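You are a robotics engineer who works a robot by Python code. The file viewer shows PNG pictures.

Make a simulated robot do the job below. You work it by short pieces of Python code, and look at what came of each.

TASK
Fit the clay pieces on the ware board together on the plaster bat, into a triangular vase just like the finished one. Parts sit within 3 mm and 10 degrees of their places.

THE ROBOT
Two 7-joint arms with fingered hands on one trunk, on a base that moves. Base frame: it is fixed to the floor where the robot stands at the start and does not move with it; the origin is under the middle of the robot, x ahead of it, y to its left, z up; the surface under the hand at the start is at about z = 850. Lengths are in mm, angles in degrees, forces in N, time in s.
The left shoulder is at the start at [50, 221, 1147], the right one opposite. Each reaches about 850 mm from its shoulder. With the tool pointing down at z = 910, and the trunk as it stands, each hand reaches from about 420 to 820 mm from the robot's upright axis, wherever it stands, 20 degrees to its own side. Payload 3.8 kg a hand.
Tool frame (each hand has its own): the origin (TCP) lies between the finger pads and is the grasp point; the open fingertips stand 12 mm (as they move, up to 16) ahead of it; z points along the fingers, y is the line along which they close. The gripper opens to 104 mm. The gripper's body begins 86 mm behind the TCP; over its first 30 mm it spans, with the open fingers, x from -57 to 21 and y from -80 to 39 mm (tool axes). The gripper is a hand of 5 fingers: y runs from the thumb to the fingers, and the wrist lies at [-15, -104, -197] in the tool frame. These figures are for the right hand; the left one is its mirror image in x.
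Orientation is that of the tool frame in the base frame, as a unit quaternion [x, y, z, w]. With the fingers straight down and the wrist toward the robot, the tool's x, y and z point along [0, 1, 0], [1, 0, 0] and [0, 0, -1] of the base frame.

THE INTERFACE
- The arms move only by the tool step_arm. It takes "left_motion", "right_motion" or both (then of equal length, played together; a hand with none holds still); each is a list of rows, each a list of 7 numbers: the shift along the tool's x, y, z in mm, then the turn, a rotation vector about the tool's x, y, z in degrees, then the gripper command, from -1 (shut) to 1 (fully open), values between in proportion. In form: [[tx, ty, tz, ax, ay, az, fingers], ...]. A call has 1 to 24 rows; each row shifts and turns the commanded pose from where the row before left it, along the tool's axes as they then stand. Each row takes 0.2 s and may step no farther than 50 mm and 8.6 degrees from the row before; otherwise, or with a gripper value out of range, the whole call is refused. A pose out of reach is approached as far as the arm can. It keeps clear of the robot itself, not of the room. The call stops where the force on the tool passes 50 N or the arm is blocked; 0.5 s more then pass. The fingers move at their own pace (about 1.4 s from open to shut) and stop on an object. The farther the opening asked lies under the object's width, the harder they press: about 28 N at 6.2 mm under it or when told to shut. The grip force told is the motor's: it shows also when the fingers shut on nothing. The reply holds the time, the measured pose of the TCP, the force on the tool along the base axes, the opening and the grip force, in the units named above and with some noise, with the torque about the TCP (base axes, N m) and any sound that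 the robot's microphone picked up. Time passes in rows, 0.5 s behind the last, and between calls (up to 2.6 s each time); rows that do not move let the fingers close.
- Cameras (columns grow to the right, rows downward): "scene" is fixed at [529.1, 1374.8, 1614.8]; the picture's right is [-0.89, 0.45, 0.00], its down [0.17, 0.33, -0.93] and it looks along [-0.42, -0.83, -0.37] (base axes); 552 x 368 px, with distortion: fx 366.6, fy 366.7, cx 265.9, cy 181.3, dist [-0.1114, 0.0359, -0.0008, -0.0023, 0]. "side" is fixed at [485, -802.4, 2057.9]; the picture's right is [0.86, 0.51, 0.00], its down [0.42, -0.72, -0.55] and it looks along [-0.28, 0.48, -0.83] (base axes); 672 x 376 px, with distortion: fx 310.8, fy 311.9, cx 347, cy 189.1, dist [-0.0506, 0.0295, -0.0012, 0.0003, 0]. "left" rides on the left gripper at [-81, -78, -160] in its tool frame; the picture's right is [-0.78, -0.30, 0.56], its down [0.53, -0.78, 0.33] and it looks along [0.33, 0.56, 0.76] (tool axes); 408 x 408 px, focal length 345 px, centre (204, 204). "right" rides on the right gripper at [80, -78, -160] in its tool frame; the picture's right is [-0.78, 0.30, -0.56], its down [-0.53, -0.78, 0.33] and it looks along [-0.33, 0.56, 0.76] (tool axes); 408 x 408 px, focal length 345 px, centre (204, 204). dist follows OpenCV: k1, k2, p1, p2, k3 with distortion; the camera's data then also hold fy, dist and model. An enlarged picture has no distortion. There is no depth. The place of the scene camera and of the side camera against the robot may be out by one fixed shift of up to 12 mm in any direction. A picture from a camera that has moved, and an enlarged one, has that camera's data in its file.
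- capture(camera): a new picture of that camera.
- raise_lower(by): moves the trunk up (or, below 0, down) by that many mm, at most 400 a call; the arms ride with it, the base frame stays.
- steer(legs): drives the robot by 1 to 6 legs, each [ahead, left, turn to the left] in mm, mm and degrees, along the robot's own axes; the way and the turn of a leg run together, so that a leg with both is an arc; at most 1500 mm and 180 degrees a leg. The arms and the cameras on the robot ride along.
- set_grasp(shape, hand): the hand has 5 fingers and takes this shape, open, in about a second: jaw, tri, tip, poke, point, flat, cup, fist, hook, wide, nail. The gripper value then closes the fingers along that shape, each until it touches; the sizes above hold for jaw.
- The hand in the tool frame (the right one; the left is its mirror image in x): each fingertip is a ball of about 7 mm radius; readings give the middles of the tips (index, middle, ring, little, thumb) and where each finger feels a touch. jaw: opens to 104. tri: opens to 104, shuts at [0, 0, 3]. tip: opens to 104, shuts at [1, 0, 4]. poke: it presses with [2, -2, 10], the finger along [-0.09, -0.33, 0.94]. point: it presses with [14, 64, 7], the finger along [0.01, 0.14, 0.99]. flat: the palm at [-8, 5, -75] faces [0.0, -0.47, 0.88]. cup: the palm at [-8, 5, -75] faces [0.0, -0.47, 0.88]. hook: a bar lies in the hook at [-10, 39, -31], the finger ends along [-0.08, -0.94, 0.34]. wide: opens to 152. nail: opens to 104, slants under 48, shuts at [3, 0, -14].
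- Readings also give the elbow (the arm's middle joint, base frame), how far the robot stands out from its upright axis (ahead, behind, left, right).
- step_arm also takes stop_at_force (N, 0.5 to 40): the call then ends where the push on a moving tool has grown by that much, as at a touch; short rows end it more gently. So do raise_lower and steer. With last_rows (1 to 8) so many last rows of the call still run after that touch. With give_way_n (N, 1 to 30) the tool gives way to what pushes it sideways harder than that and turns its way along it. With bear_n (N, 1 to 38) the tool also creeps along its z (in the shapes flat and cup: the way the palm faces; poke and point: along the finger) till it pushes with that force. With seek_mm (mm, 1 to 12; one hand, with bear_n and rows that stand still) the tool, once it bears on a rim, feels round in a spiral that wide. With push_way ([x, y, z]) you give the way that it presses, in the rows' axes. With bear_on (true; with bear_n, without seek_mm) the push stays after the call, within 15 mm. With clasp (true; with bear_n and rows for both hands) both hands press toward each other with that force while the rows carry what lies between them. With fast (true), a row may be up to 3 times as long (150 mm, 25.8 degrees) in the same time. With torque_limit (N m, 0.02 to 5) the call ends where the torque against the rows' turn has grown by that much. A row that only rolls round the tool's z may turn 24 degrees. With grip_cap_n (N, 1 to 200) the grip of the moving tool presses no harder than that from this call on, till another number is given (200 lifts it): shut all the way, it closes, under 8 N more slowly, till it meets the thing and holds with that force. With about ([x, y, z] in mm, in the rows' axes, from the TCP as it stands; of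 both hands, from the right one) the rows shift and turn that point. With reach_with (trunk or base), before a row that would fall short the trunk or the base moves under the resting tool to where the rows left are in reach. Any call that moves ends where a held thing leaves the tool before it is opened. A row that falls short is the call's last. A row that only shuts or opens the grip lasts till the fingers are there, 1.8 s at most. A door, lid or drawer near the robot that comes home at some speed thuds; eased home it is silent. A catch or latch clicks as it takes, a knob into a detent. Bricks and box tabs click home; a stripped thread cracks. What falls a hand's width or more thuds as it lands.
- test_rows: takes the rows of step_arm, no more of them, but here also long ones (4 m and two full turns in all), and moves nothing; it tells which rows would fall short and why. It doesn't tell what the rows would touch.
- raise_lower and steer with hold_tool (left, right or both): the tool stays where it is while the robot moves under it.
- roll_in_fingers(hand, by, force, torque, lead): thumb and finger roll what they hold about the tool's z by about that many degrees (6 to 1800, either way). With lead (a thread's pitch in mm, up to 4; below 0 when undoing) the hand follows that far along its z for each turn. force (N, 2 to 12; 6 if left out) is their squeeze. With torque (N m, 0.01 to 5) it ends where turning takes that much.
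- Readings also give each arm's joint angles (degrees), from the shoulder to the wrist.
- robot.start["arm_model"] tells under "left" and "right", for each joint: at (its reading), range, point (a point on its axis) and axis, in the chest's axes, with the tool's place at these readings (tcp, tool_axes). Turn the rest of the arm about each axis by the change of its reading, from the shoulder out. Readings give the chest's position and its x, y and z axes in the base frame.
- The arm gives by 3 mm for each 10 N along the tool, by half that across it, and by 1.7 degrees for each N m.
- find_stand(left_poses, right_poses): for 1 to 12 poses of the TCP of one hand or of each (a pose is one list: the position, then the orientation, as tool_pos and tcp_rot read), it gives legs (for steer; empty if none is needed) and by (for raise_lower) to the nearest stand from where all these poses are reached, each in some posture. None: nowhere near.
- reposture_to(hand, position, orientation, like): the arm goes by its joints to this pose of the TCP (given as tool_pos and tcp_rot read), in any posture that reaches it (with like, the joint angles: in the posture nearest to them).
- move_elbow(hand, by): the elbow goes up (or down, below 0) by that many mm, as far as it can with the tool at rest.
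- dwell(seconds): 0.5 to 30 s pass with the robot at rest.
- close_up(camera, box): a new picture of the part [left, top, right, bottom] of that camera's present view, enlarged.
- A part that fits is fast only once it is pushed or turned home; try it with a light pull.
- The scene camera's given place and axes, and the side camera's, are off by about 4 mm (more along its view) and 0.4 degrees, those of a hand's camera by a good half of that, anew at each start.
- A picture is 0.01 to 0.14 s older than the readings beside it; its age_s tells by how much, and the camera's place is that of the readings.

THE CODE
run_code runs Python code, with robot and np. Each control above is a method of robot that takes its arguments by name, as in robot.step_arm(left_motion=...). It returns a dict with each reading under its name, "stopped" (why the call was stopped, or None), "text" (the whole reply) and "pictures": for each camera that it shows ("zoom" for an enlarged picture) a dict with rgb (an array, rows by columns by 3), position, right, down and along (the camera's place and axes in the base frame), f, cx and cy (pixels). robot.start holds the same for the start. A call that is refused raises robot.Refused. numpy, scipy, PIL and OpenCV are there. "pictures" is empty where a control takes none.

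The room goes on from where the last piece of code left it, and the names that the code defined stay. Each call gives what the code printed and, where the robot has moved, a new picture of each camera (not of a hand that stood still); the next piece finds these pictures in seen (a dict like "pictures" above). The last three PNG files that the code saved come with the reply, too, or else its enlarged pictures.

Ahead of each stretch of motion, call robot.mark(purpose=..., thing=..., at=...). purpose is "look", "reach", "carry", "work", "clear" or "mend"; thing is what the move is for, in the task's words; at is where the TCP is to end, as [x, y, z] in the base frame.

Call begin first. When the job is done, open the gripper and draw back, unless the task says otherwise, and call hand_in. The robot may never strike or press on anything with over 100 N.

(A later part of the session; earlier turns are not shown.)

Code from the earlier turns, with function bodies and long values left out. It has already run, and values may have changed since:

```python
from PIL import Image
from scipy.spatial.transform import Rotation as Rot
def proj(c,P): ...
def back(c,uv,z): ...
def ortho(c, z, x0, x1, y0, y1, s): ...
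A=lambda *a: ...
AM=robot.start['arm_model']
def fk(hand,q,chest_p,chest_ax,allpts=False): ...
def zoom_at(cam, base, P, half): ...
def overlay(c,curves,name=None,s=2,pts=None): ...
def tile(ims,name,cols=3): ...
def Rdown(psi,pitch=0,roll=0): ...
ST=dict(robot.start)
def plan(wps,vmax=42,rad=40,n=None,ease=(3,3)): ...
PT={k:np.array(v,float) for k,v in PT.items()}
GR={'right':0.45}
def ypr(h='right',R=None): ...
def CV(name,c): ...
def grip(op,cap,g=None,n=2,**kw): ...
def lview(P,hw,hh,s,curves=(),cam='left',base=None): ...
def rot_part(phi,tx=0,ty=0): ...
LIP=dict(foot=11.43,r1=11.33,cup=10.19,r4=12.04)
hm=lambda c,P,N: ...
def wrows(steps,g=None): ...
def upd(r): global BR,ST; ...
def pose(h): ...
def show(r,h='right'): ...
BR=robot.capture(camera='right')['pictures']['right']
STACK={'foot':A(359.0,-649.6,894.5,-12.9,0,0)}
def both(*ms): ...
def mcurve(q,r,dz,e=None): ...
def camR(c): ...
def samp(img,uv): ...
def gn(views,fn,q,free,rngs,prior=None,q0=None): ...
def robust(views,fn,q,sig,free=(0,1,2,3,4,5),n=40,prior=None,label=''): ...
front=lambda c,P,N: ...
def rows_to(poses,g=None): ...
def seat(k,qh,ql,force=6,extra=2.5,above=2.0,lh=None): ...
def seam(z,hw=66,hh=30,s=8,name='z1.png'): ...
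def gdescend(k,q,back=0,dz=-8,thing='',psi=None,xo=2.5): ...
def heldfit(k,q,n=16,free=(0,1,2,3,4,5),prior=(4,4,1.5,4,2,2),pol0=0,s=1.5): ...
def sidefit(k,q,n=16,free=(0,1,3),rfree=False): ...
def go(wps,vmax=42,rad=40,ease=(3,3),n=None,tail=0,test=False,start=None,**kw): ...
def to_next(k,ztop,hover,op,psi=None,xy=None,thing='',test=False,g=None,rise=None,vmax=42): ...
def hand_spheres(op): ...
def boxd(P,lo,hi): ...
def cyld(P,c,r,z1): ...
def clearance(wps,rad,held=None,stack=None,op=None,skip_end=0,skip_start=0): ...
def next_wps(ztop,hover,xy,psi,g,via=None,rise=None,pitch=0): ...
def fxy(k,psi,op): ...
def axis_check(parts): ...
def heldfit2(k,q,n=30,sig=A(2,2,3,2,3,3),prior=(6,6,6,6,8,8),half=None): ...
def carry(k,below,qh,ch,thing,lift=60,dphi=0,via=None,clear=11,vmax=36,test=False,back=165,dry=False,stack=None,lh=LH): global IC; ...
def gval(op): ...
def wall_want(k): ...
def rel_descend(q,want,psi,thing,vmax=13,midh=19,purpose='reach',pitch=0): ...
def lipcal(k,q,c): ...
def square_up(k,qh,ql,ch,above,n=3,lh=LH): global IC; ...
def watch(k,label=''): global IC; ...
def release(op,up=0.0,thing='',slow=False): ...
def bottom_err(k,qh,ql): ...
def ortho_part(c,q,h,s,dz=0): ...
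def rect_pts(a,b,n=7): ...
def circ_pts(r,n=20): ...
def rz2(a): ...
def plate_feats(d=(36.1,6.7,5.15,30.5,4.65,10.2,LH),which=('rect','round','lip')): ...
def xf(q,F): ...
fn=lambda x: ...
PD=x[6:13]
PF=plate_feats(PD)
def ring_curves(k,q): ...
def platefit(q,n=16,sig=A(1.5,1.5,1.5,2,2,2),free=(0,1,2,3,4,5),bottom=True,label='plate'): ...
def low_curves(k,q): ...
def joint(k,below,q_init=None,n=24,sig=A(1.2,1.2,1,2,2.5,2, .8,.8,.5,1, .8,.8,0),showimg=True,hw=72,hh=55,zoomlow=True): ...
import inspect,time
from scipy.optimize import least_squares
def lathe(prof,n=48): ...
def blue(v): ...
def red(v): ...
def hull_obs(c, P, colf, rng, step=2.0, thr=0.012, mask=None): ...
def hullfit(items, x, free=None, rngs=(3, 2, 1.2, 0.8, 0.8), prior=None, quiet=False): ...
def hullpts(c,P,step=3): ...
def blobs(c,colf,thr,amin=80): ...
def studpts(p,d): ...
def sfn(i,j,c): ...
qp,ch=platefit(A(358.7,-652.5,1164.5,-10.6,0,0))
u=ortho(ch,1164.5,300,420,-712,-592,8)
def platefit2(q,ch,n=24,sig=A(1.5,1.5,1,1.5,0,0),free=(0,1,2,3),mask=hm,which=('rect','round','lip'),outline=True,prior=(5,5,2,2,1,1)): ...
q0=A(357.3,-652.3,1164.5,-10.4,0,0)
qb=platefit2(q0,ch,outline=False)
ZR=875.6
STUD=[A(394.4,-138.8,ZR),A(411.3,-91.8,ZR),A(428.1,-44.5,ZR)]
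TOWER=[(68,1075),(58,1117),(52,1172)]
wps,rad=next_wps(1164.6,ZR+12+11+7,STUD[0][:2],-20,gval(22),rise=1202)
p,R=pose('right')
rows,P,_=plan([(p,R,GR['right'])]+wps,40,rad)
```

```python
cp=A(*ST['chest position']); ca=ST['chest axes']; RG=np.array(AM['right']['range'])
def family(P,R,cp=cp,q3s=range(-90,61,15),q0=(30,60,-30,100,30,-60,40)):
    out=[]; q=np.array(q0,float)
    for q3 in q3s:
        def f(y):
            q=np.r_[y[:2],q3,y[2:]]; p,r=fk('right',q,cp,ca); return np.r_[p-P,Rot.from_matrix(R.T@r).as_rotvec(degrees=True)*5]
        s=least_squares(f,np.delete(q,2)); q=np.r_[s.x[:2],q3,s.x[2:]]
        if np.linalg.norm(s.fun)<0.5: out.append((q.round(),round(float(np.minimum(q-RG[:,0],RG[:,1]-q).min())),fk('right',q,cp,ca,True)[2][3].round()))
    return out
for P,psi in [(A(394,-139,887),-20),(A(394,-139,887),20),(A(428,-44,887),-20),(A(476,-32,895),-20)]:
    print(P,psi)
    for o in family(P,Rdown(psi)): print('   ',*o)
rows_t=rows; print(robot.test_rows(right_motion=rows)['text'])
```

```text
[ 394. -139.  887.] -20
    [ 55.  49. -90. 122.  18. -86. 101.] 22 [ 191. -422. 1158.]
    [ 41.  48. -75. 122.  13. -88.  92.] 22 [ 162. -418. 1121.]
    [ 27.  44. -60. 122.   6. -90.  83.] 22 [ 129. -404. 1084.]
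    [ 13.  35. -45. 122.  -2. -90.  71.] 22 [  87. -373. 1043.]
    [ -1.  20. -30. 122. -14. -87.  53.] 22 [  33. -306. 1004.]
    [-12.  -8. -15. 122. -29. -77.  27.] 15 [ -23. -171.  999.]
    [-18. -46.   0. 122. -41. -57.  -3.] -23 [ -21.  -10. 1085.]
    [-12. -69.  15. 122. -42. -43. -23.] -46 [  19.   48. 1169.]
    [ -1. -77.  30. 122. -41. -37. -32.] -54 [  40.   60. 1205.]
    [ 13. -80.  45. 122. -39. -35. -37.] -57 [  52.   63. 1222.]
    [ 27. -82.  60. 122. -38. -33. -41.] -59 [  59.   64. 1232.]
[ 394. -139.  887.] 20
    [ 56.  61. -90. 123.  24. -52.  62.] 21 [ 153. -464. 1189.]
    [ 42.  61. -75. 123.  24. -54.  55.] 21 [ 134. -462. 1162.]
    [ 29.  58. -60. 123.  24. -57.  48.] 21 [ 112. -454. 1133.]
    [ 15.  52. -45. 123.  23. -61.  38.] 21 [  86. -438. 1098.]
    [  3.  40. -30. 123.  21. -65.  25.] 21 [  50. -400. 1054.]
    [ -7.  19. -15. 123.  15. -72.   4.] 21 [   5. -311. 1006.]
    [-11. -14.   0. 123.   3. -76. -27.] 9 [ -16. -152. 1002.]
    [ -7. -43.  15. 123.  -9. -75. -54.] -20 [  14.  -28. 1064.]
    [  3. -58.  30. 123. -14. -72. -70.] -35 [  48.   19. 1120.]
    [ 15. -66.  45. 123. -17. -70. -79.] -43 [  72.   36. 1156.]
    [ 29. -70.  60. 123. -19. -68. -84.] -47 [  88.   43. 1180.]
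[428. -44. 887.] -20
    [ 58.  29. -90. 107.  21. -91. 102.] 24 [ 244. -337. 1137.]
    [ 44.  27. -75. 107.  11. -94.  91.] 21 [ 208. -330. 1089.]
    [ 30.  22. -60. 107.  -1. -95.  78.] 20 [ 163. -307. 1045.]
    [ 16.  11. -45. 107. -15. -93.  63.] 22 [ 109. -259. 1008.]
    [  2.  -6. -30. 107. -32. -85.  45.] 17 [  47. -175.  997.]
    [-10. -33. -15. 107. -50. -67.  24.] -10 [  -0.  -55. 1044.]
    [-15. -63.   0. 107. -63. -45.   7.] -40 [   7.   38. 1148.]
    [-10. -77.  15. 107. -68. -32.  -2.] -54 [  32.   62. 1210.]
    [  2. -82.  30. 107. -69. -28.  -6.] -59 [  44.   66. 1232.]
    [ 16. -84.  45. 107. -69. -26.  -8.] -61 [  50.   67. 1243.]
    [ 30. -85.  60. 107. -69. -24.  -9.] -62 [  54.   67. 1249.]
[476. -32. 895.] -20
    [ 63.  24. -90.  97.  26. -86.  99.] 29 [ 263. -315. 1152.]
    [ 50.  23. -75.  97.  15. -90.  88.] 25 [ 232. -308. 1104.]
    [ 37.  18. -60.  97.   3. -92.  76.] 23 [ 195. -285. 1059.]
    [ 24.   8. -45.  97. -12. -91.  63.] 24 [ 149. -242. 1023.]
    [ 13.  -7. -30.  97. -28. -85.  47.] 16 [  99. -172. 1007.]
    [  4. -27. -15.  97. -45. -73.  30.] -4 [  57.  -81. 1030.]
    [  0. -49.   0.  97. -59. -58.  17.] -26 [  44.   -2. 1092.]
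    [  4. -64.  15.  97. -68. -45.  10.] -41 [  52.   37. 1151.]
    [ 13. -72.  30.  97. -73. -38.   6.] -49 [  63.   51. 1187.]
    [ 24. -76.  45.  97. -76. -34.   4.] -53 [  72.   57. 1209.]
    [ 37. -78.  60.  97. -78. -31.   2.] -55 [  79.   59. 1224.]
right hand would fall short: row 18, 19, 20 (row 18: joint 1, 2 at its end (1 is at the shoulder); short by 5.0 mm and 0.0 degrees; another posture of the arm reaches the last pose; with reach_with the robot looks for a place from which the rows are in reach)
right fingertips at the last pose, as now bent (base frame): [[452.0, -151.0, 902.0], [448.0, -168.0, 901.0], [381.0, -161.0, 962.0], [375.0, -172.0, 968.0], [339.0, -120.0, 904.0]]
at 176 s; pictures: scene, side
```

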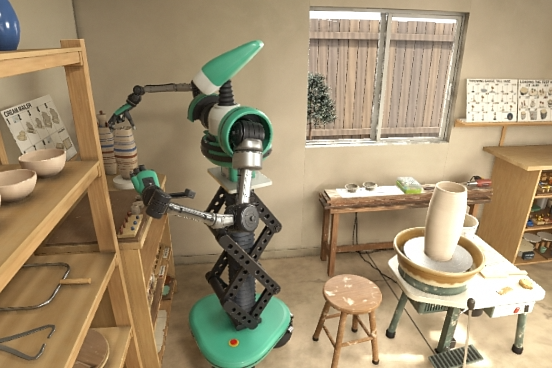

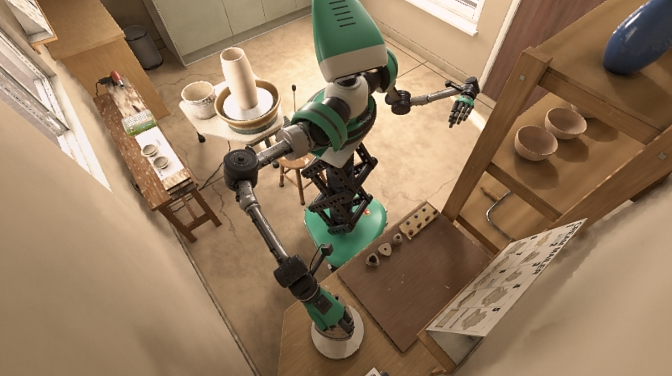

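```python
def tst(wps,rad,vmax=40,start=None):
    p,R=start or pose('right'); rows,P,_=plan([(p,R,GR['right'])]+wps,vmax,rad); 
    return len(rows),robot.test_rows(right_motion=rows[:24])['text'].split('\n')[0][:260]
pt,Rt=pose('right'); g=gval(22); hov=ZR+30
def to_rack(xy,psi,g,hov,mid,rise,pm=None):
    pt,Rt=pose('right'); p0=ypr()[0]; pm=(p0+psi)/2 if pm is None else pm
    wps=[(A(pt[0],pt[1],rise+4),Rt,GR['right']),(A(pt[0]+(mid[0]-pt[0])*0.55,-505,rise),Rdown(p0+(pm-p0)*0.5),(g+GR['right'])/2),(A(*mid),Rdown(pm),g),(A(xy[0]+2,xy[1]-4,hov+30),Rdown(psi),g),(A(*xy,hov),Rdown(psi),g)]
    return wps,[14,60,90,24]
for mid in [(440,-320,1060),(480,-320,1060),(520,-320,1060)]:
    for psi in(-20,0):
        w,rd=to_rack(STUD[0][:2],psi,g,hov,mid,1202); print(mid,psi,tst(w,rd),clearance(w,rd,stack=TOWER,op=104))
```

```text
(440, -320, 1060) -20 (20, 'right hand would fall short: row 18, 19, 20 (row 18: joint 1, 2 at its end (1 is at the shoulder); short by 5.0 mm and 0.0 degrees; another posture of the arm reaches the last pose; with reach_with the robot looks for a place from which the rows are in reach)') {'shelf': 113, 'post': 119, 'rail': 120, 'model': 97, 'stack': 21}
(440, -320, 1060) 0 (20, 'every row is in reach') {'shelf': 112, 'post': 130, 'rail': 157, 'model': 97, 'stack': 21}
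(480, -320, 1060) -20 (21, 'right hand would fall short: row 19, 20, 21 (row 19: joint 1, 2 at its end (1 is at the shoulder); short by 6.0 mm and 0.0 degrees; another posture of the arm reaches the last pose; with reach_with the robot looks for a place from which the rows are in reach)') {'shelf': 93, 'post': 118, 'rail': 118, 'model': 97, 'stack': 20}
(480, -320, 1060) 0 (21, 'every row is in reach') {'shelf': 92, 'post': 130, 'rail': 155, 'model': 97, 'stack': 20}
(520, -320, 1060) -20 (21, 'right hand would fall short: row 19, 20, 21 (row 19: joint 1, 2 at its end (1 is at the shoulder); short by 5.0 mm and 0.0 degrees; another posture of the arm reaches the last pose; with reach_with the robot looks for a place from which the rows are in reach)') {'shelf': 68, 'post': 113, 'rail': 113, 'model': 97, 'stack': 20}
(520, -320, 1060) 0 (21, 'right hand would fall short: row 21 (row 21: joint 1, 2 at its end (1 is at the shoulder); short by 5.0 mm and 0.0 degrees; another posture of the arm reaches the last pose; with reach_with the robot looks for a place from which the rows are in reach)') {'shelf': 66, 'post': 130, 'rail': 148, 'model': 97, 'stack': 20}
at 176 s; pictures: scene, side
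```

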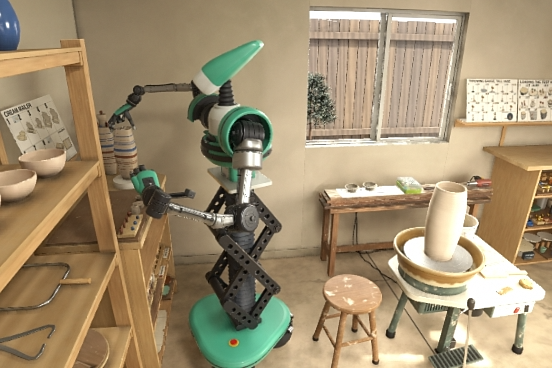

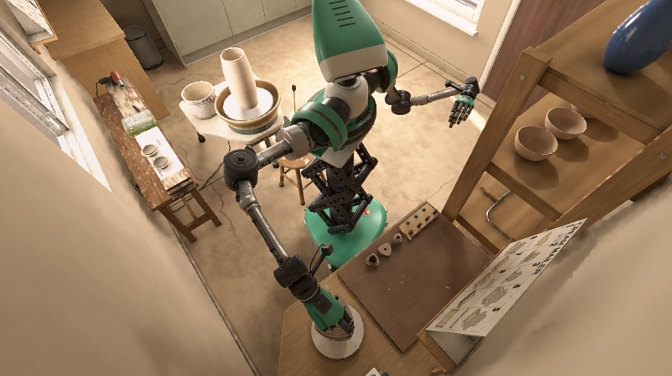

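```python
def fam_swivel(P,R,cp,n=60):
    rng=np.random.default_rng(0); out=[]
    for i in range(n):
        q0=RG[:,0]+(RG[:,1]-RG[:,0])*rng.uniform(0.15,0.85,7); q0[3]=95
        s=least_squares(lambda q:np.r_[fk('right',q,cp,ca)[0]-P,Rot.from_matrix(R.T@fk('right',q,cp,ca)[1]).as_rotvec(degrees=True)*5],q0,bounds=(RG[:,0],RG[:,1]),max_nfev=40)
        if np.linalg.norm(s.fun)<0.5: out.append((s.x.round(),round(float(np.minimum(s.x-RG[:,0],RG[:,1]-s.x).min())),fk('right',s.x,cp,ca,True)[2][3].round()))
    return out
for dz in(0,95):
  for z,psi in [(1176,-10),(1176,-40),(1176,-100),(1176,20),(1245,-10),(1245,-40)]:
    print('dz',dz,'z',z,'psi',psi)
    for o in family(A(358,-652,z),Rdown(psi),cp+A(0,0,dz),q3s=range(-60,76,15),q0=(50,115,-60,90,118,-50,-15)): print('   ',*o)
```

```text
dz 0 z 1176 psi -10
    [ 67. 109. -60.  86. 105. -61. -12.] 38 [ -41. -506. 1328.]
    [ 22. 126. -45.  86. 143. -42. -29.] 21 [ -17. -470. 1437.]
    [  22.   54.   45.   86.   46. -105.  -23.] 10 [  92. -470. 1148.]
    [-23.  71.  60.  86.  75. -85. -12.] 30 [   2. -506. 1214.]
    [-46.  74.  75.  86.  83. -78. -11.] 20 [ -17. -510. 1244.]
dz 0 z 1176 psi -40
    [ 68. 110. -60.  96.  80. -65.  32.] 37 [ -45. -505. 1328.]
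    [ 38. 120. -45.  96.  94. -51.  33.] 27 [ -41. -485. 1400.]
    [  4.  60.  45.  96.  42. -98.  14.] 17 [  44. -485. 1159.]
    [-26.  70.  60.  96.  57. -87.  23.] 28 [  -4. -505. 1212.]
    [-49.  73.  75.  96.  64. -81.  26.] 17 [ -21. -509. 1242.]
dz 0 z 1176 psi -100
    [  76.   91.  -60.   90.   52. -107.   89.] 8 [  44. -514. 1293.]
    [  60.   91.  -45.   90.   52. -107.   89.] 8 [  43. -514. 1294.]
    [  45.   91.  -30.   90.   53. -106.   89.] 9 [  43. -514. 1296.]
    [  29.   92.  -15.   90.   54. -106.   90.] 9 [  42. -514. 1302.]
    [   3.   88.   15.   90.   49. -109.   87.] 6 [  47. -514. 1282.]
    [ -13.   89.   30.   90.   50. -108.   88.] 7 [  45. -514. 1288.]
    [ -29.   89.   45.   90.   51. -108.   88.] 7 [  45. -514. 1289.]
    [ -44.   89.   60.   90.   51. -107.   88.] 8 [  44. -514. 1290.]
    [ -59.   89.   75.   90.   51. -107.   89.] 7 [  44. -514. 1291.]
dz 0 z 1176 psi 20
    [ 73.  99. -60.  68. 117. -78. -50.] 37 [   3. -514. 1306.]
    [ 51. 102. -45.  68. 125. -74. -53.] 39 [   0. -511. 1328.]
    [ -8.  78.  45.  68.  92. -92. -47.] 23 [  32. -511. 1240.]
    [-31.  81.  60.  68. 100. -87. -47.] 28 [  19. -514. 1260.]
    [-50.  82.  75.  68. 104. -85. -48.] 16 [  14. -515. 1272.]
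dz 0 z 1245 psi -10
    [ 87. 101. -60.  81.  93. -79. -10.] 36 [ -13. -513. 1302.]
    [ 65. 105. -45.  81. 101. -73. -11.] 42 [ -23. -509. 1330.]
    [  6.  75.  45.  81.  69. -97. -13.] 18 [  43. -509. 1230.]
    [-17.  79.  60.  81.  77. -92. -11.] 23 [  22. -513. 1250.]
    [-36.  80.  75.  81.  82. -88. -11.] 27 [  11. -514. 1263.]
dz 0 z 1245 psi -40
    [ 86. 102. -60.  91.  74. -82.  27.] 33 [ -18. -512. 1303.]
    [ 65. 107. -45.  91.  81. -76.  28.] 39 [ -29. -507. 1332.]
    [  3.  73.  45.  91.  53. -99.  18.] 16 [  40. -507. 1222.]
    [-19.  78.  60.  91.  60. -94.  21.] 21 [  19. -512. 1245.]
    [-38.  79.  75.  91.  64. -91.  23.] 24 [   7. -514. 1260.]
dz 95 z 1176 psi -10
    [ 40. 113. -60.  88. 122. -37. -21.] 34 [ -28. -500. 1461.]
    [-41.  67.  60.  88.  80. -68. -13.] 25 [ -33. -500. 1302.]
    [-67.  71.  75.  88.  90. -59. -12.] -1 [ -44. -507. 1348.]
dz 95 z 1176 psi -40
    [ 44. 114. -60.  98.  81. -42.  41.] 33 [ -35. -499. 1459.]
    [-44.  66.  60.  98.  58. -71.  29.] 22 [ -39. -499. 1304.]
    [-68.  70.  75.  98.  65. -63.  33.] -2 [ -47. -506. 1348.]
dz 95 z 1176 psi -100
    [ 59.  93. -60.  92.  55. -94.  99.] 21 [  34. -515. 1387.]
    [ 43.  94. -45.  92.  56. -93. 100.] 22 [  34. -514. 1393.]
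    [ 26.  96. -30.  92.  59. -91. 101.] 24 [  35. -514. 1404.]
    [-25.  84.  30.  92.  48. -99.  95.] 16 [  34. -514. 1355.]
    [-42.  86.  45.  92.  50. -97.  97.] 18 [  34. -514. 1366.]
    [-58.  87.  60.  92.  52. -96.  97.] 8 [  34. -515. 1372.]
    [-74.  87.  75.  92.  53. -95.  98.] -8 [  34. -515. 1376.]
dz 95 z 1176 psi 20
    [ 48. 103. -60.  71. 135. -60. -62.] 29 [  -0. -512. 1418.]
    [ 19. 109. -45.  71. 153. -55. -70.] 11 [  15. -505. 1458.]
    [-19.  71.  45.  71.  94. -81. -51.] 34 [  11. -505. 1303.]
    [-48.  77.  60.  71. 108. -73. -53.] 18 [  -3. -512. 1343.]
    [-70.  79.  75.  71. 115. -69. -55.] -4 [  -5. -514. 1364.]
dz 95 z 1245 psi -10
    [ 59. 111. -60.  87. 109. -54. -14.] 36 [ -43. -503. 1436.]
    [-26.  69.  60.  87.  76. -81. -13.] 34 [  -7. -503. 1301.]
    [-51.  72.  75.  87.  85. -73. -11.] 15 [ -26. -509. 1337.]
dz 95 z 1245 psi -40
    [ 61. 112. -60.  97.  81. -58.  34.] 35 [ -47. -502. 1435.]
    [ 26. 125. -45.  97. 100. -39.  34.] 22 [ -25. -473. 1526.]
    [  5.  55.  45.  97.  38. -97.  11.] 18 [  48. -473. 1231.]
    [-30.  68.  60.  97.  57. -83.  24.] 32 [ -14. -502. 1301.]
    [-53.  72.  75.  97.  64. -77.  28.] 13 [ -31. -508. 1337.]
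at 176 s; pictures: none, as the robot has not moved
```

```python
def tst2(wps,rad,extra,vmax=40,n=None):
    p,R=pose('right'); rows,P,Rq=plan([(p,R,GR['right'])]+wps,vmax,rad,n); p,R=P[-1],Rq[-1]; m=len(rows)
    for p2,R2 in extra:
        rows.append(np.r_[R.T@(p2-p),Rot.from_matrix(R.T@R2).as_rotvec(degrees=True),0].round(3).tolist()); p,R=p2,R2
    r=robot.test_rows(right_motion=rows); return m,r['text'].split('\n')[0][:110],r
ex=[(A(394,-139,887),Rdown(-20)),(A(428,-44,887),Rdown(-20))]
for v1,mid in [((400,-500,1200),(450,-400,1010)),((420,-510,1200),(480,-430,1000)),((440,-540,1200),(500,-440,1000)),((380,-500,1200),(400,-400,1000)),((400,-500,1200),(450,-360,1010))]:
    wps=[(A(pt[0],pt[1],1206),Rt,1),(A(*v1),Rdown(-13),0.2),(A(*mid),Rdown(-17),g),(A(396,-143,hov+30),Rdown(-20),g),(A(*STUD[0][:2],hov),Rdown(-20),g)]; rad=[14,50,100,24]
    m,t,r=tst2(wps,rad,ex,42); print(v1,mid,m,t,clearance(wps,rad,stack=TOWER,op=104))
print(r['text'])
```

```text
(400, -500, 1200) (450, -400, 1010) 20 every row is in reach {'shelf': 110, 'post': 120, 'rail': 120, 'model': 97, 'stack': 22}
(420, -510, 1200) (480, -430, 1000) 20 every row is in reach {'shelf': 77, 'post': 120, 'rail': 120, 'model': 97, 'stack': 20}
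(440, -540, 1200) (500, -440, 1000) 21 every row is in reach {'shelf': 53, 'post': 119, 'rail': 119, 'model': 97, 'stack': 19}
(380, -500, 1200) (400, -400, 1000) 20 every row is in reach {'shelf': 134, 'post': 120, 'rail': 120, 'model': 97, 'stack': 22}
(400, -500, 1200) (450, -360, 1010) 20 every row is in reach {'shelf': 116, 'post': 120, 'rail': 120, 'model': 97, 'stack': 22}
every row is in reach
right fingertips at the last pose, as now bent (base frame): [[486.0, -57.0, 883.0], [482.0, -74.0, 882.0], [415.0, -67.0, 943.0], [409.0, -77.0, 949.0], [373.0, -25.0, 885.0]]
at 176 s; pictures: scene, side
```

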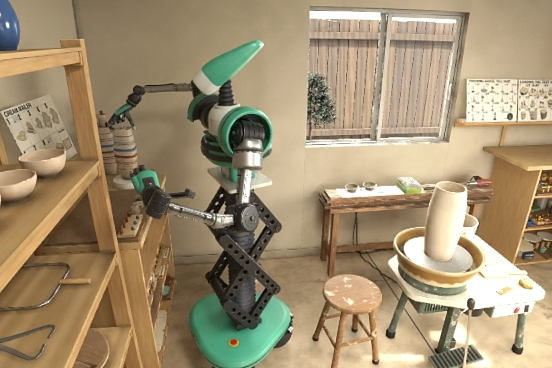

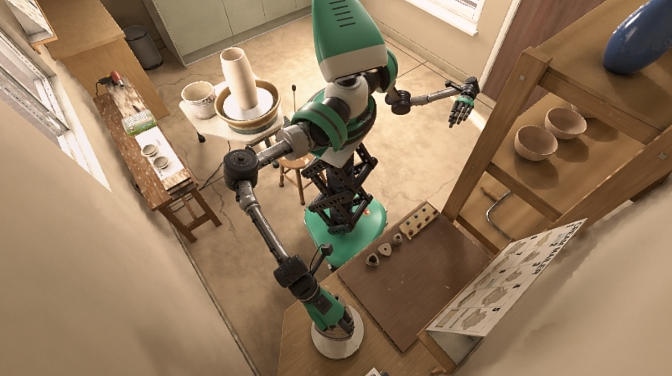

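```python
def rack_wps(xy,psi,g,hov,rise,v1=(400,-500),mid=(450,-390,1005)):
    pt,Rt=pose('right'); p0=ypr()[0]
    return [(A(pt[0],pt[1],rise+4),Rt,GR['right']),(A(*v1,rise-2),Rdown(p0+(psi-p0)*0.35),(g+GR['right'])/2),(A(*mid),Rdown(p0+(psi-p0)*0.75),g),(A(xy[0]+1,xy[1]-5,hov+34),Rdown(psi),g),(A(*xy,hov),Rdown(psi),g)],[14,50,100,26]
wps,rad=rack_wps(STUD[0][:2],-20,gval(22),ZR+31,1202)
print(tst2(wps,rad,ex,41)[:2],clearance(wps,rad,stack=TOWER,op=104))
robot.mark(purpose='reach',thing='blue stud',at=[394,-139,887])
r=go(wps,vmax=41,rad=rad,tail=2)
BL=robot.capture(camera='left')['pictures']['left']
seam(1150,66,30,8)
ch=CV('right',zoom_at('right',BR,STUD[0]+A(0,0,12),32)); overlay(ch,[hullpts(ch,studpts(STUD[0],(6.5,8.7,4,12)))],'z2.png',s=2)
```

```text
(20, 'every row is in reach') {'shelf': 112, 'post': 120, 'rail': 120, 'model': 97, 'stack': 22}
t 180.7 stop None tcp [ 397.1 -139.2  904.8] read [395.6, -139.6, 905.3] ypr [-20.21  -0.1   -0.35] F [-0.06, 0.19, 0.56] w 22.6 gf 0.1
  tips [[9.1, 18.3, 4.0], [-8.7, 18.3, 4.3], [-24.9, -6.4, -55.3], [-35.7, -7.2, -62.2], [-0.6, -18.6, 4.1]] q [20.4, 39.6, -51.0, 123.6, 3.4, -92.8, 75.7]
at 181 s; pictures: scene, right, side, z1.png, z2.png
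```

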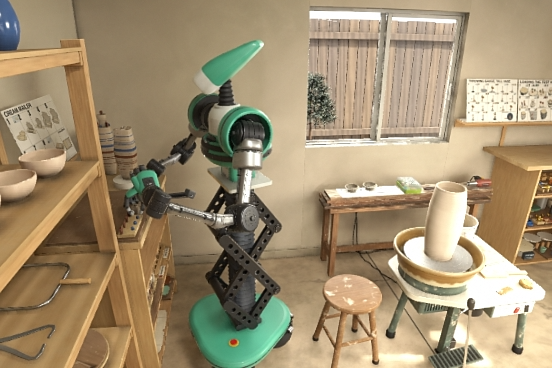

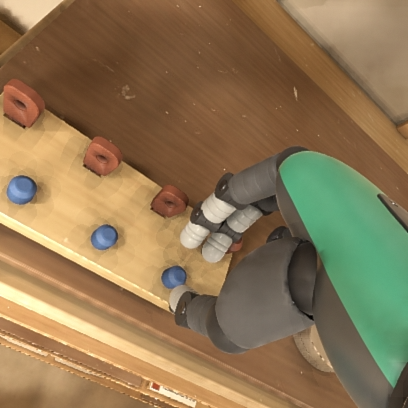

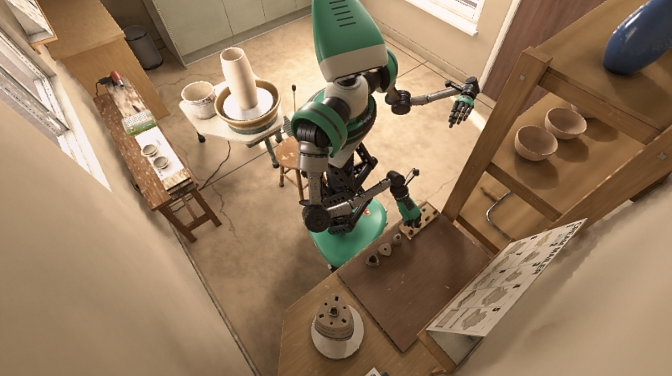

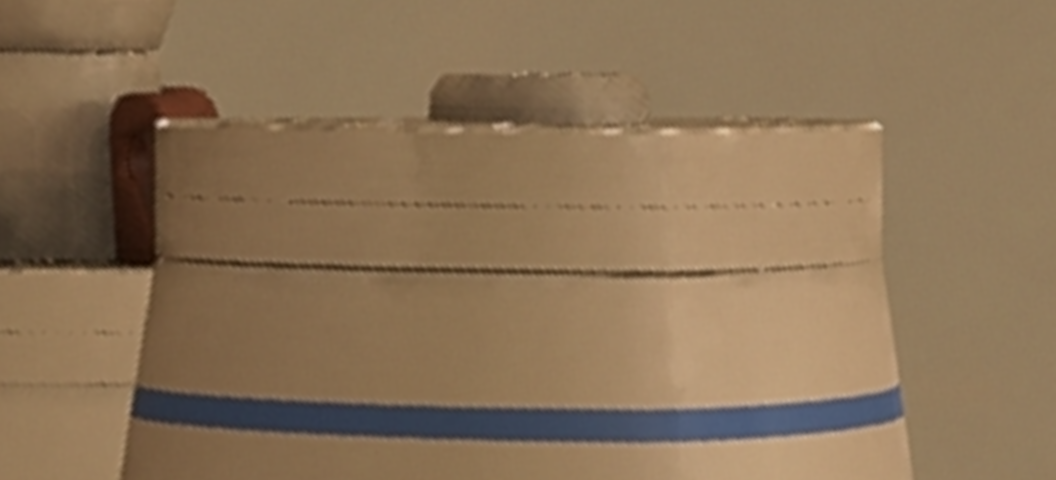

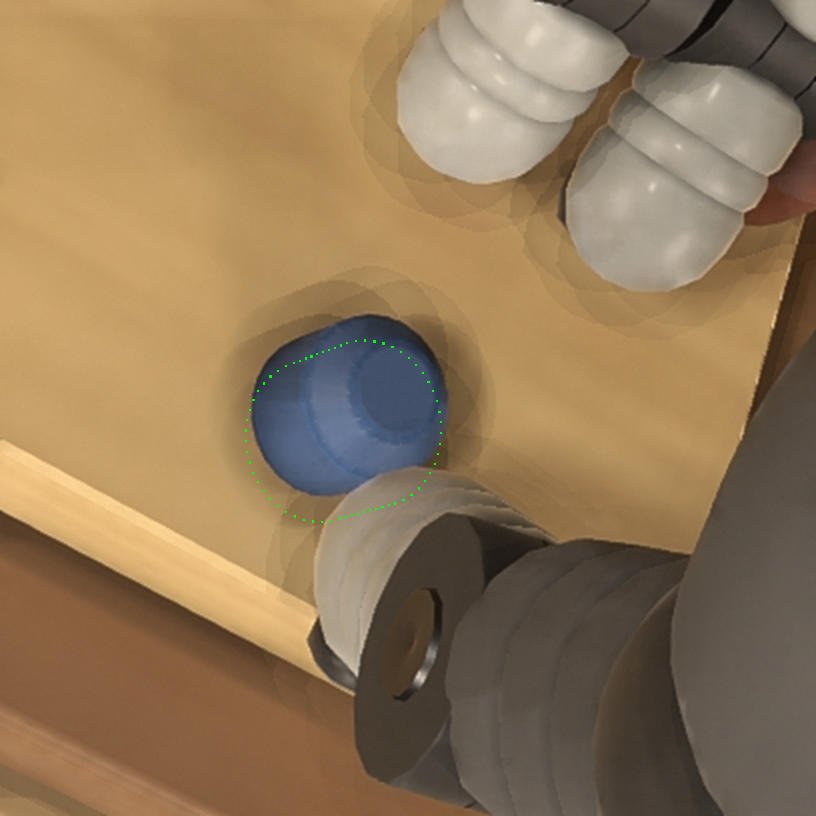

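```python
SD_=(6.45,8.7,4.0,11.8)
def nothand(c,F,n,P):
    v=samp(c['rgb'],F+4*n); return ((v[:,0]-v[:,2])/(v[:,0]+5))>0.3
def rackfit(idx,x=None,dims=False):
    cs=[CV('right',zoom_at('right',BR,STUD[i]+A(0,0,6),16)) for i in idx]; P0=[]
    for c,i in zip(cs,idx):
        b=blobs(c,blue,0.1,500); u=b[np.argmax(b[:,2])]; P0.append(back(c,u[:2],ZR+6))
    x=np.r_[np.array(P0)[:,:2].ravel(),ZR,SD_]; m=2*len(idx)
    fs=[(lambda x,j=j: studpts(A(x[2*j],x[2*j+1],x[m]),x[m+1:])) for j in range(len(idx))]
    x,_=hullfit([(c,f,blue,0.12,nothand) for c,f in zip(cs,fs)],x,free=list(range(m))+(list(range(m+1,m+5)) if dims else []))
    tile([overlay(c,[hullpts(c,f(x))],s=1) for c,f in zip(cs,fs)],'z1.png'); return x
x=rackfit([0,1,2],dims=True); P=x[:6].reshape(3,2); print(np.linalg.norm(np.diff(P,axis=0),axis=1),np.degrees(np.arctan2(*(P[2]-P[0])[::-1])), CV('right',BR)['position'])
```

```text
fit [ 396.47 -139.27  413.43  -92.3   430.38  -45.3   875.6     6.56    8.66    5.46   10.44] +- [0.05 0.07 0.05 0.05 0.05 0.03 0.03 0.18 4.69 7.33] [(195, 195), (248, 248), (281, 281)]
[49.94 49.96] 70.15911538367868 [ 351.25  -33.71 1069.49]
at 181 s; pictures: z1.png
```

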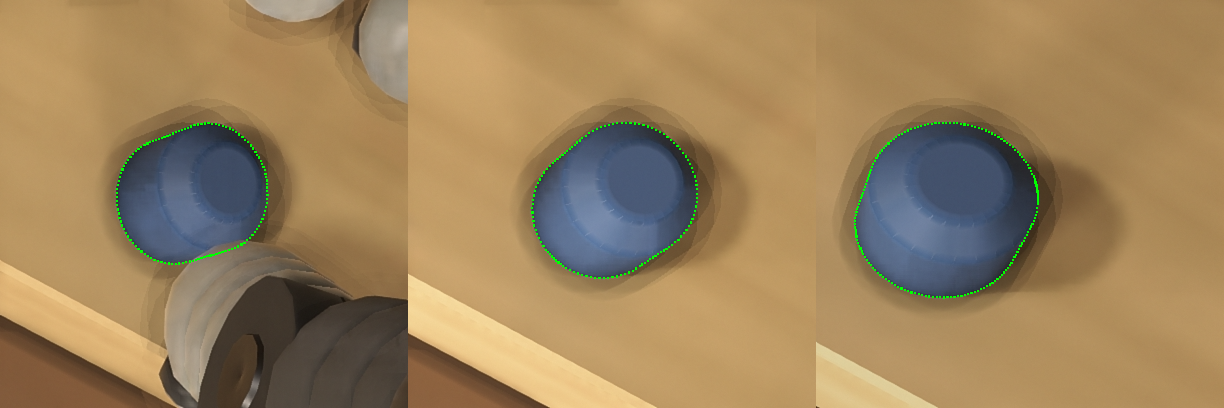

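```python
ZR=875.4; STUD=[A(*P[i],ZR) for i in range(3)]; SD_=(6.55,8.7,4.0,11.8)
def down_to(P,want,psi,vmax=9,force=3,tail=1):
    R=Rdown(psi); p=P-R@np.array(want,float); pt,Rt=pose('right'); mid=A(p[0],p[1],pt[2]-(pt[2]-p[2])*0.35)
    return go([(mid,R,GR['right']),(p,R,GR['right'])],vmax=vmax,rad=(3,),ease=(1.5,3),tail=tail,stop_at_force=force)
r=down_to(STUD[0],(0,1.3,11.0),-20)
def seestud(P,free=(0,1,2),half=16):
    c=CV('right',zoom_at('right',BR,P+A(0,0,6),half)); return c
x=rackfit([0,1,2]); P=x[:6].reshape(3,2); sp=np.linalg.norm(P[2]-P[0])/2; cz=CV('right',BR)['position'][2]
zz=cz-(cz-ZR-5)*50/sp-5; print('spacing',sp,'z',zz); Pz=back(CV('right',BR),proj(CV('right',BR),A(*P[0],ZR+5)),zz+5)-A(0,0,5); print(Pz,'in tool',(Pz-pose('right')[0])@pose('right')[1])
```

```text
t 181.9 stop None tcp [ 395.9 -139.8  886.5] read [394.9, -139.7, 888.9] ypr [-19.71  -0.21   0.17] F [0.6, -0.3, -0.5] w 22.6 gf 0.1
  tips [[9.1, 18.3, 4.0], [-8.7, 18.3, 4.3], [-24.9, -6.4, -55.3], [-35.7, -7.2, -62.2], [-0.6, -18.6, 4.1]] q [18.8, 39.9, -51.7, 121.9, 1.9, -89.4, 76.5]
  > right_touch: [-, [-12.8, 15.9, 12.2], -, -, -]
fit [ 396.65 -139.87  413.57  -93.05  430.49  -46.2   875.4     6.55    8.7     4.     11.8 ] +- [0.04 0.05 0.04 0.04 0.03 0.03] [(244, 244), (265, 265), (301, 301)]
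spacing 49.79800857194205 z 874.7047370560738
[ 396.84 -140.29  874.7 ] in tool [-0.14  0.97 11.85]
at 182 s; pictures: scene, right, side, z1.png
```

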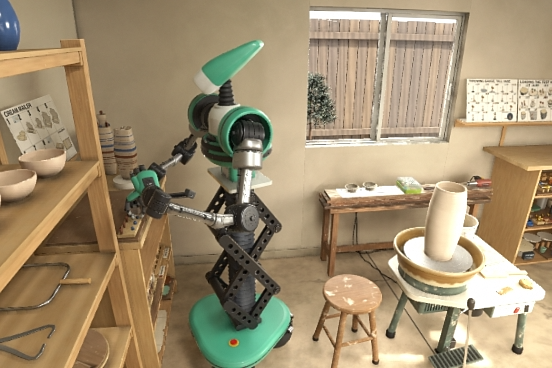

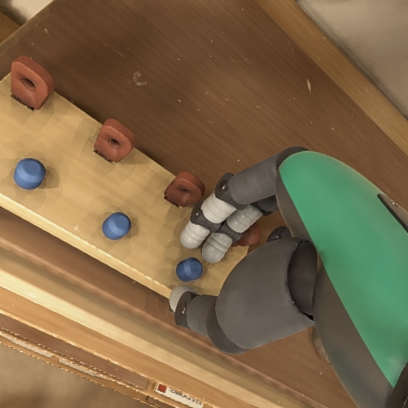

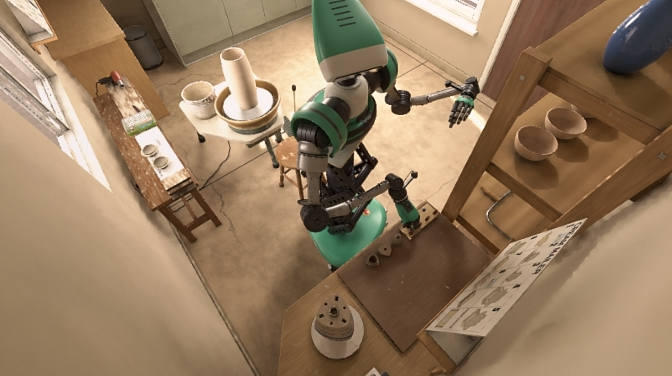

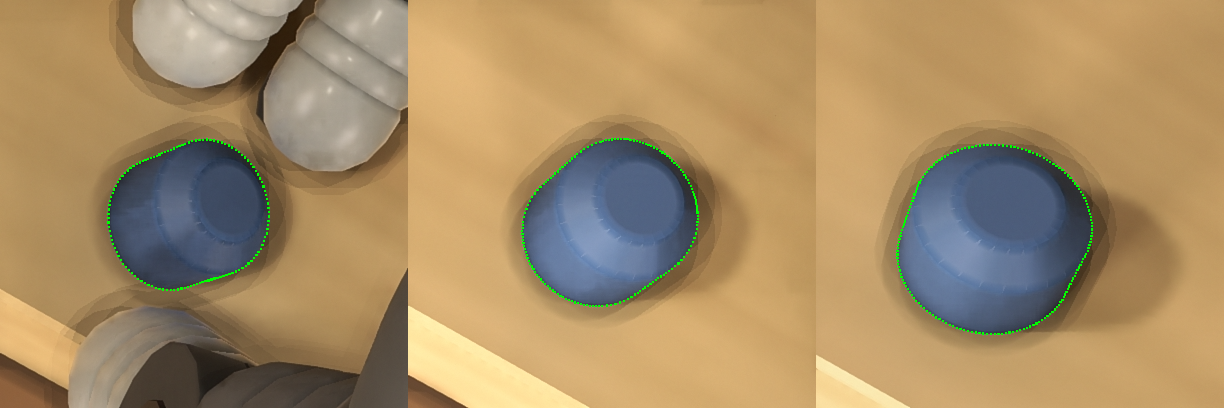

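```python
r=grip(0,9,g=-1,n=2)
ch=CV('right',zoom_at('right',BR,STUD[0]+A(0,0,6),22)); overlay(ch,[hullpts(ch,studpts(A(*P[0],ZR),SD_))],'z1.png',s=2)
```

```text
t 183.8 stop None tcp [ 395.6 -140.2  887.8] read [395.1, -140.0, 889.7] ypr [-19.64  -0.23   0.12] F [0.15, -0.14, 1.34] w 3.1 gf 9.2
  tips [[9.7, 9.5, 3.7], [-9.2, 5.0, 3.0], [-25.0, -6.9, -62.3], [-36.2, -8.2, -67.2], [-0.3, -10.7, 3.6]] q [18.8, 40.1, -51.6, 122.1, 2.0, -89.4, 76.5]
  > right_touch: [[7.1, 5.6, 5.3], [-3.5, 3.0, 4.2], -, -, [2.0, -4.5, 3.4]]
at 184 s; pictures: scene, right, side, z1.png
```

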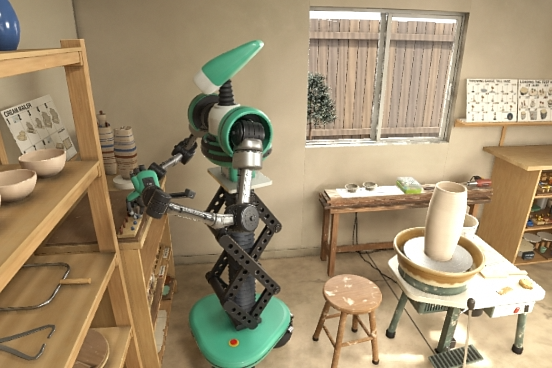

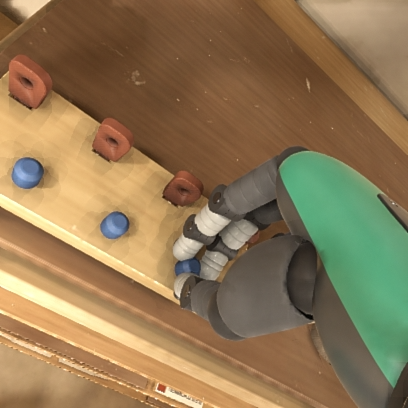

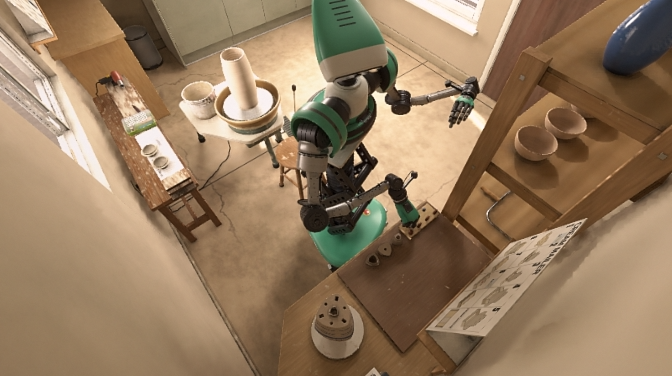

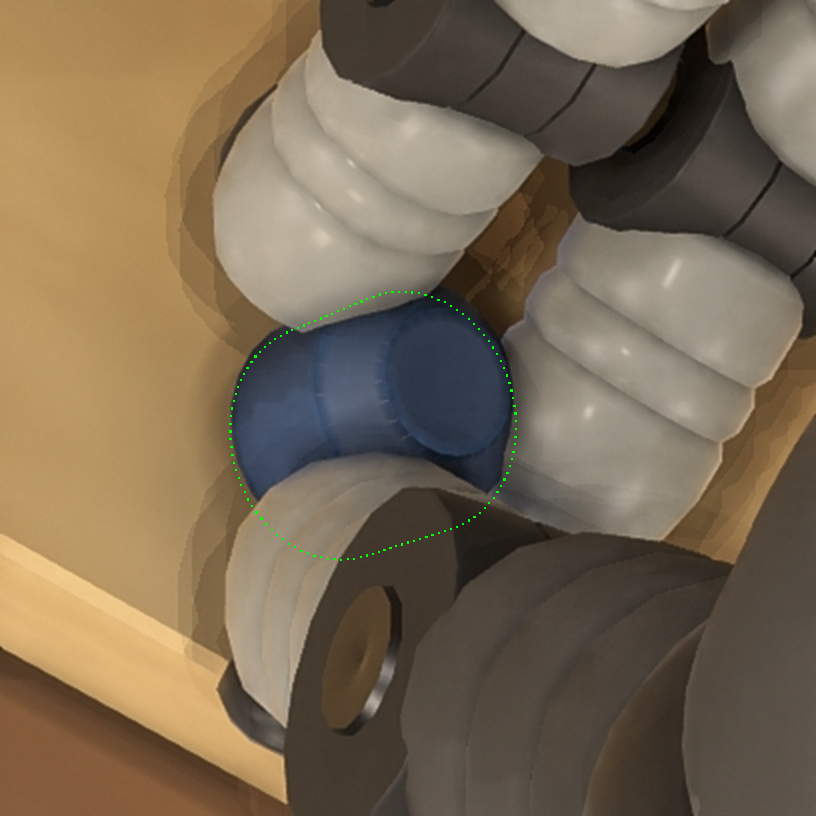

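```python
robot.mark(purpose='carry',thing='blue stud',at=[377,-629,1176])
r=upd(robot.step_arm(right_motion=wrows([(0,0,2),(0,0,4),(0,0,6),(0,0,7),(0,0,5)]))); show(r)
pt,Rt=pose('right'); Ps=pt+Rt@A(0,1,12)
ch=CV('right',zoom_at('right',BR,Ps,26)); overlay(ch,[hullpts(ch,studpts(Ps,SD_))],'z1.png',s=2)
tile([lview(Ps,25,25,12,cam=c) for c in('side','scene')],'z2.png')
```

```text
t 185.4 stop None tcp [ 395.4 -140.1  910.4] read [393.8, -140.3, 910.6] ypr [-19.71  -0.27   0.24] F [0.0, 0.8, 0.3] w 2.4 gf 8.8
  tips [[9.7, 9.5, 3.7], [-8.8, 5.8, 4.5], [-25.7, -5.1, -65.0], [-37.2, -5.4, -69.6], [-0.3, -10.7, 3.6]] q [19.8, 40.2, -50.0, 124.9, 3.8, -92.7, 75.2]
  > right_touch: [[7.1, 4.5, 5.0], [-3.8, 4.1, 3.5], -, -, [2.1, -4.9, 3.3]]
at 185 s; pictures: scene, right, side, z1.png, z2.png
```

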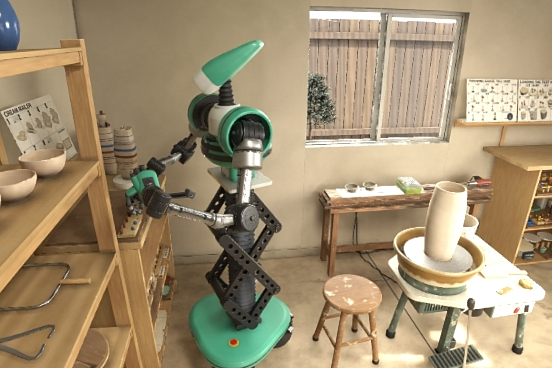

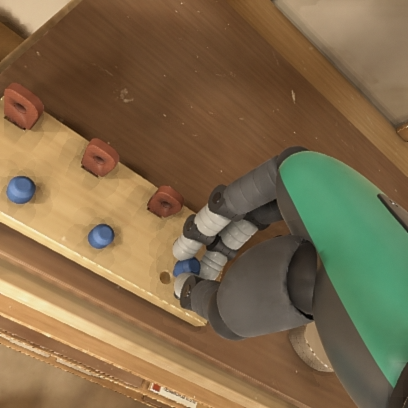

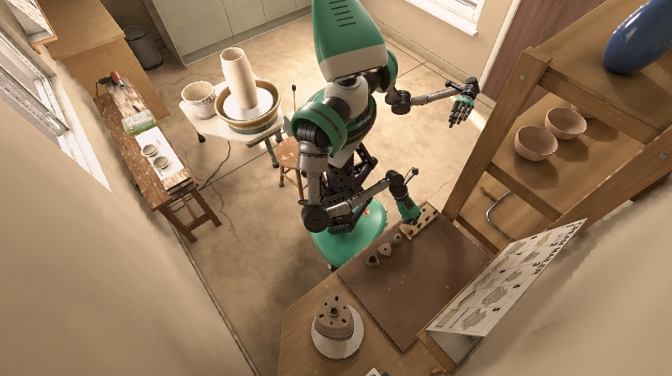

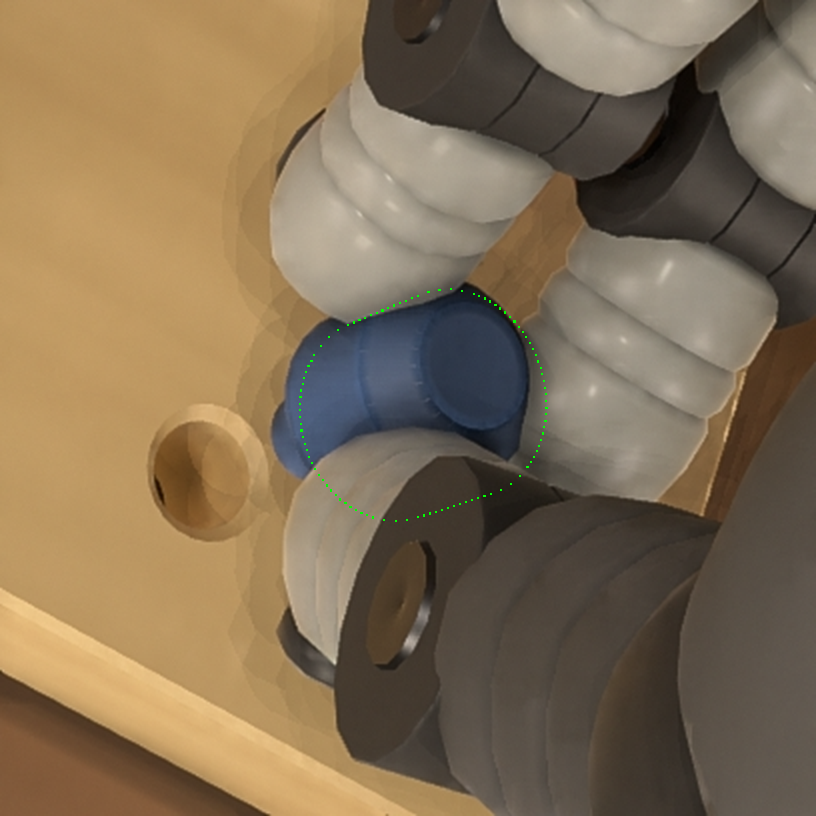

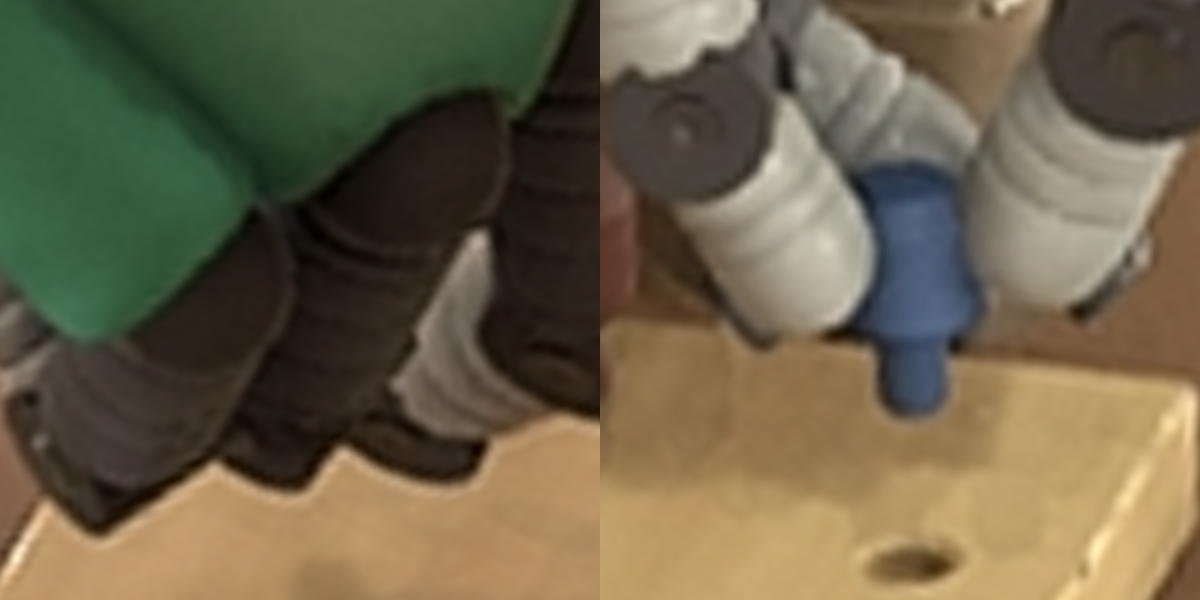

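```python
def circ3(q,r,dz,n=48):
    p,N=circ_pts(r,n); R=rot_part(*q[3:6]); return np.c_[p,np.full(n,dz)]@R.T+q[:3],np.c_[N,np.zeros(n)]@R.T
def facing(c,P,N): v=c['position']-P; return (N*v).sum(1)/np.linalg.norm(v,axis=1)
def isblue(c,P,N,d=-0.7): return blue(samp(c['rgb'],proj(c,P+d*N)))>0.08
bl_all=lambda c,P,N: isblue(c,P,N)&isblue(c,P,N,0.4)
bl_front=lambda c,P,N: isblue(c,P,N,-1.2)&(facing(c,P,N)>0.1)
cs=[CV('right',zoom_at('right',BR,STUD[i]+A(0,0,6),16)) for i in(1,2)]
for c,i in zip(cs,(1,2)):
    x,_=hullfit([(c,lambda x:studpts(A(x[0],x[1],ZR),SD_),blue,0.12,nothand)],STUD[i][:2],quiet=True)
    fn=lambda y:[circ3(A(y[0],y[1],ZR,0,0,0),y[2],y[3]),circ3(A(y[0],y[1],ZR,0,0,0),y[4],y[5]),circ3(A(y[0],y[1],ZR,0,0,0),y[4],0)]
    y=robust([(c,[(0,0,None),(1,0,None),(2,0,lambda c,P,N:facing(c,P,N)>0.1)],0.1)],fn,A(*x,4,12,6.5,8.7),A(.2,.2,.2,.3,.1,.3),n=8,prior=(2,2,1,2,.3,2))
overlay(c,[p[0] for p in fn(y)],'z1.png',s=2)
```

```text
[413.84 -92.64   4.61  13.04   6.53   8.97] +- [0.1  0.09 0.07 0.32 0.07 0.4 ] score 66 [(41, 24), (48, 31), (19, 19)] found 12 x
 [430.85 -45.7    4.64  13.08   6.57   8.81] +- [0.11 0.05 0.07 0.31 0.06 0.37] score 64 [(40, 22), (44, 31), (19, 19)] found 12 x
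at 185 s; pictures: z1.png
```

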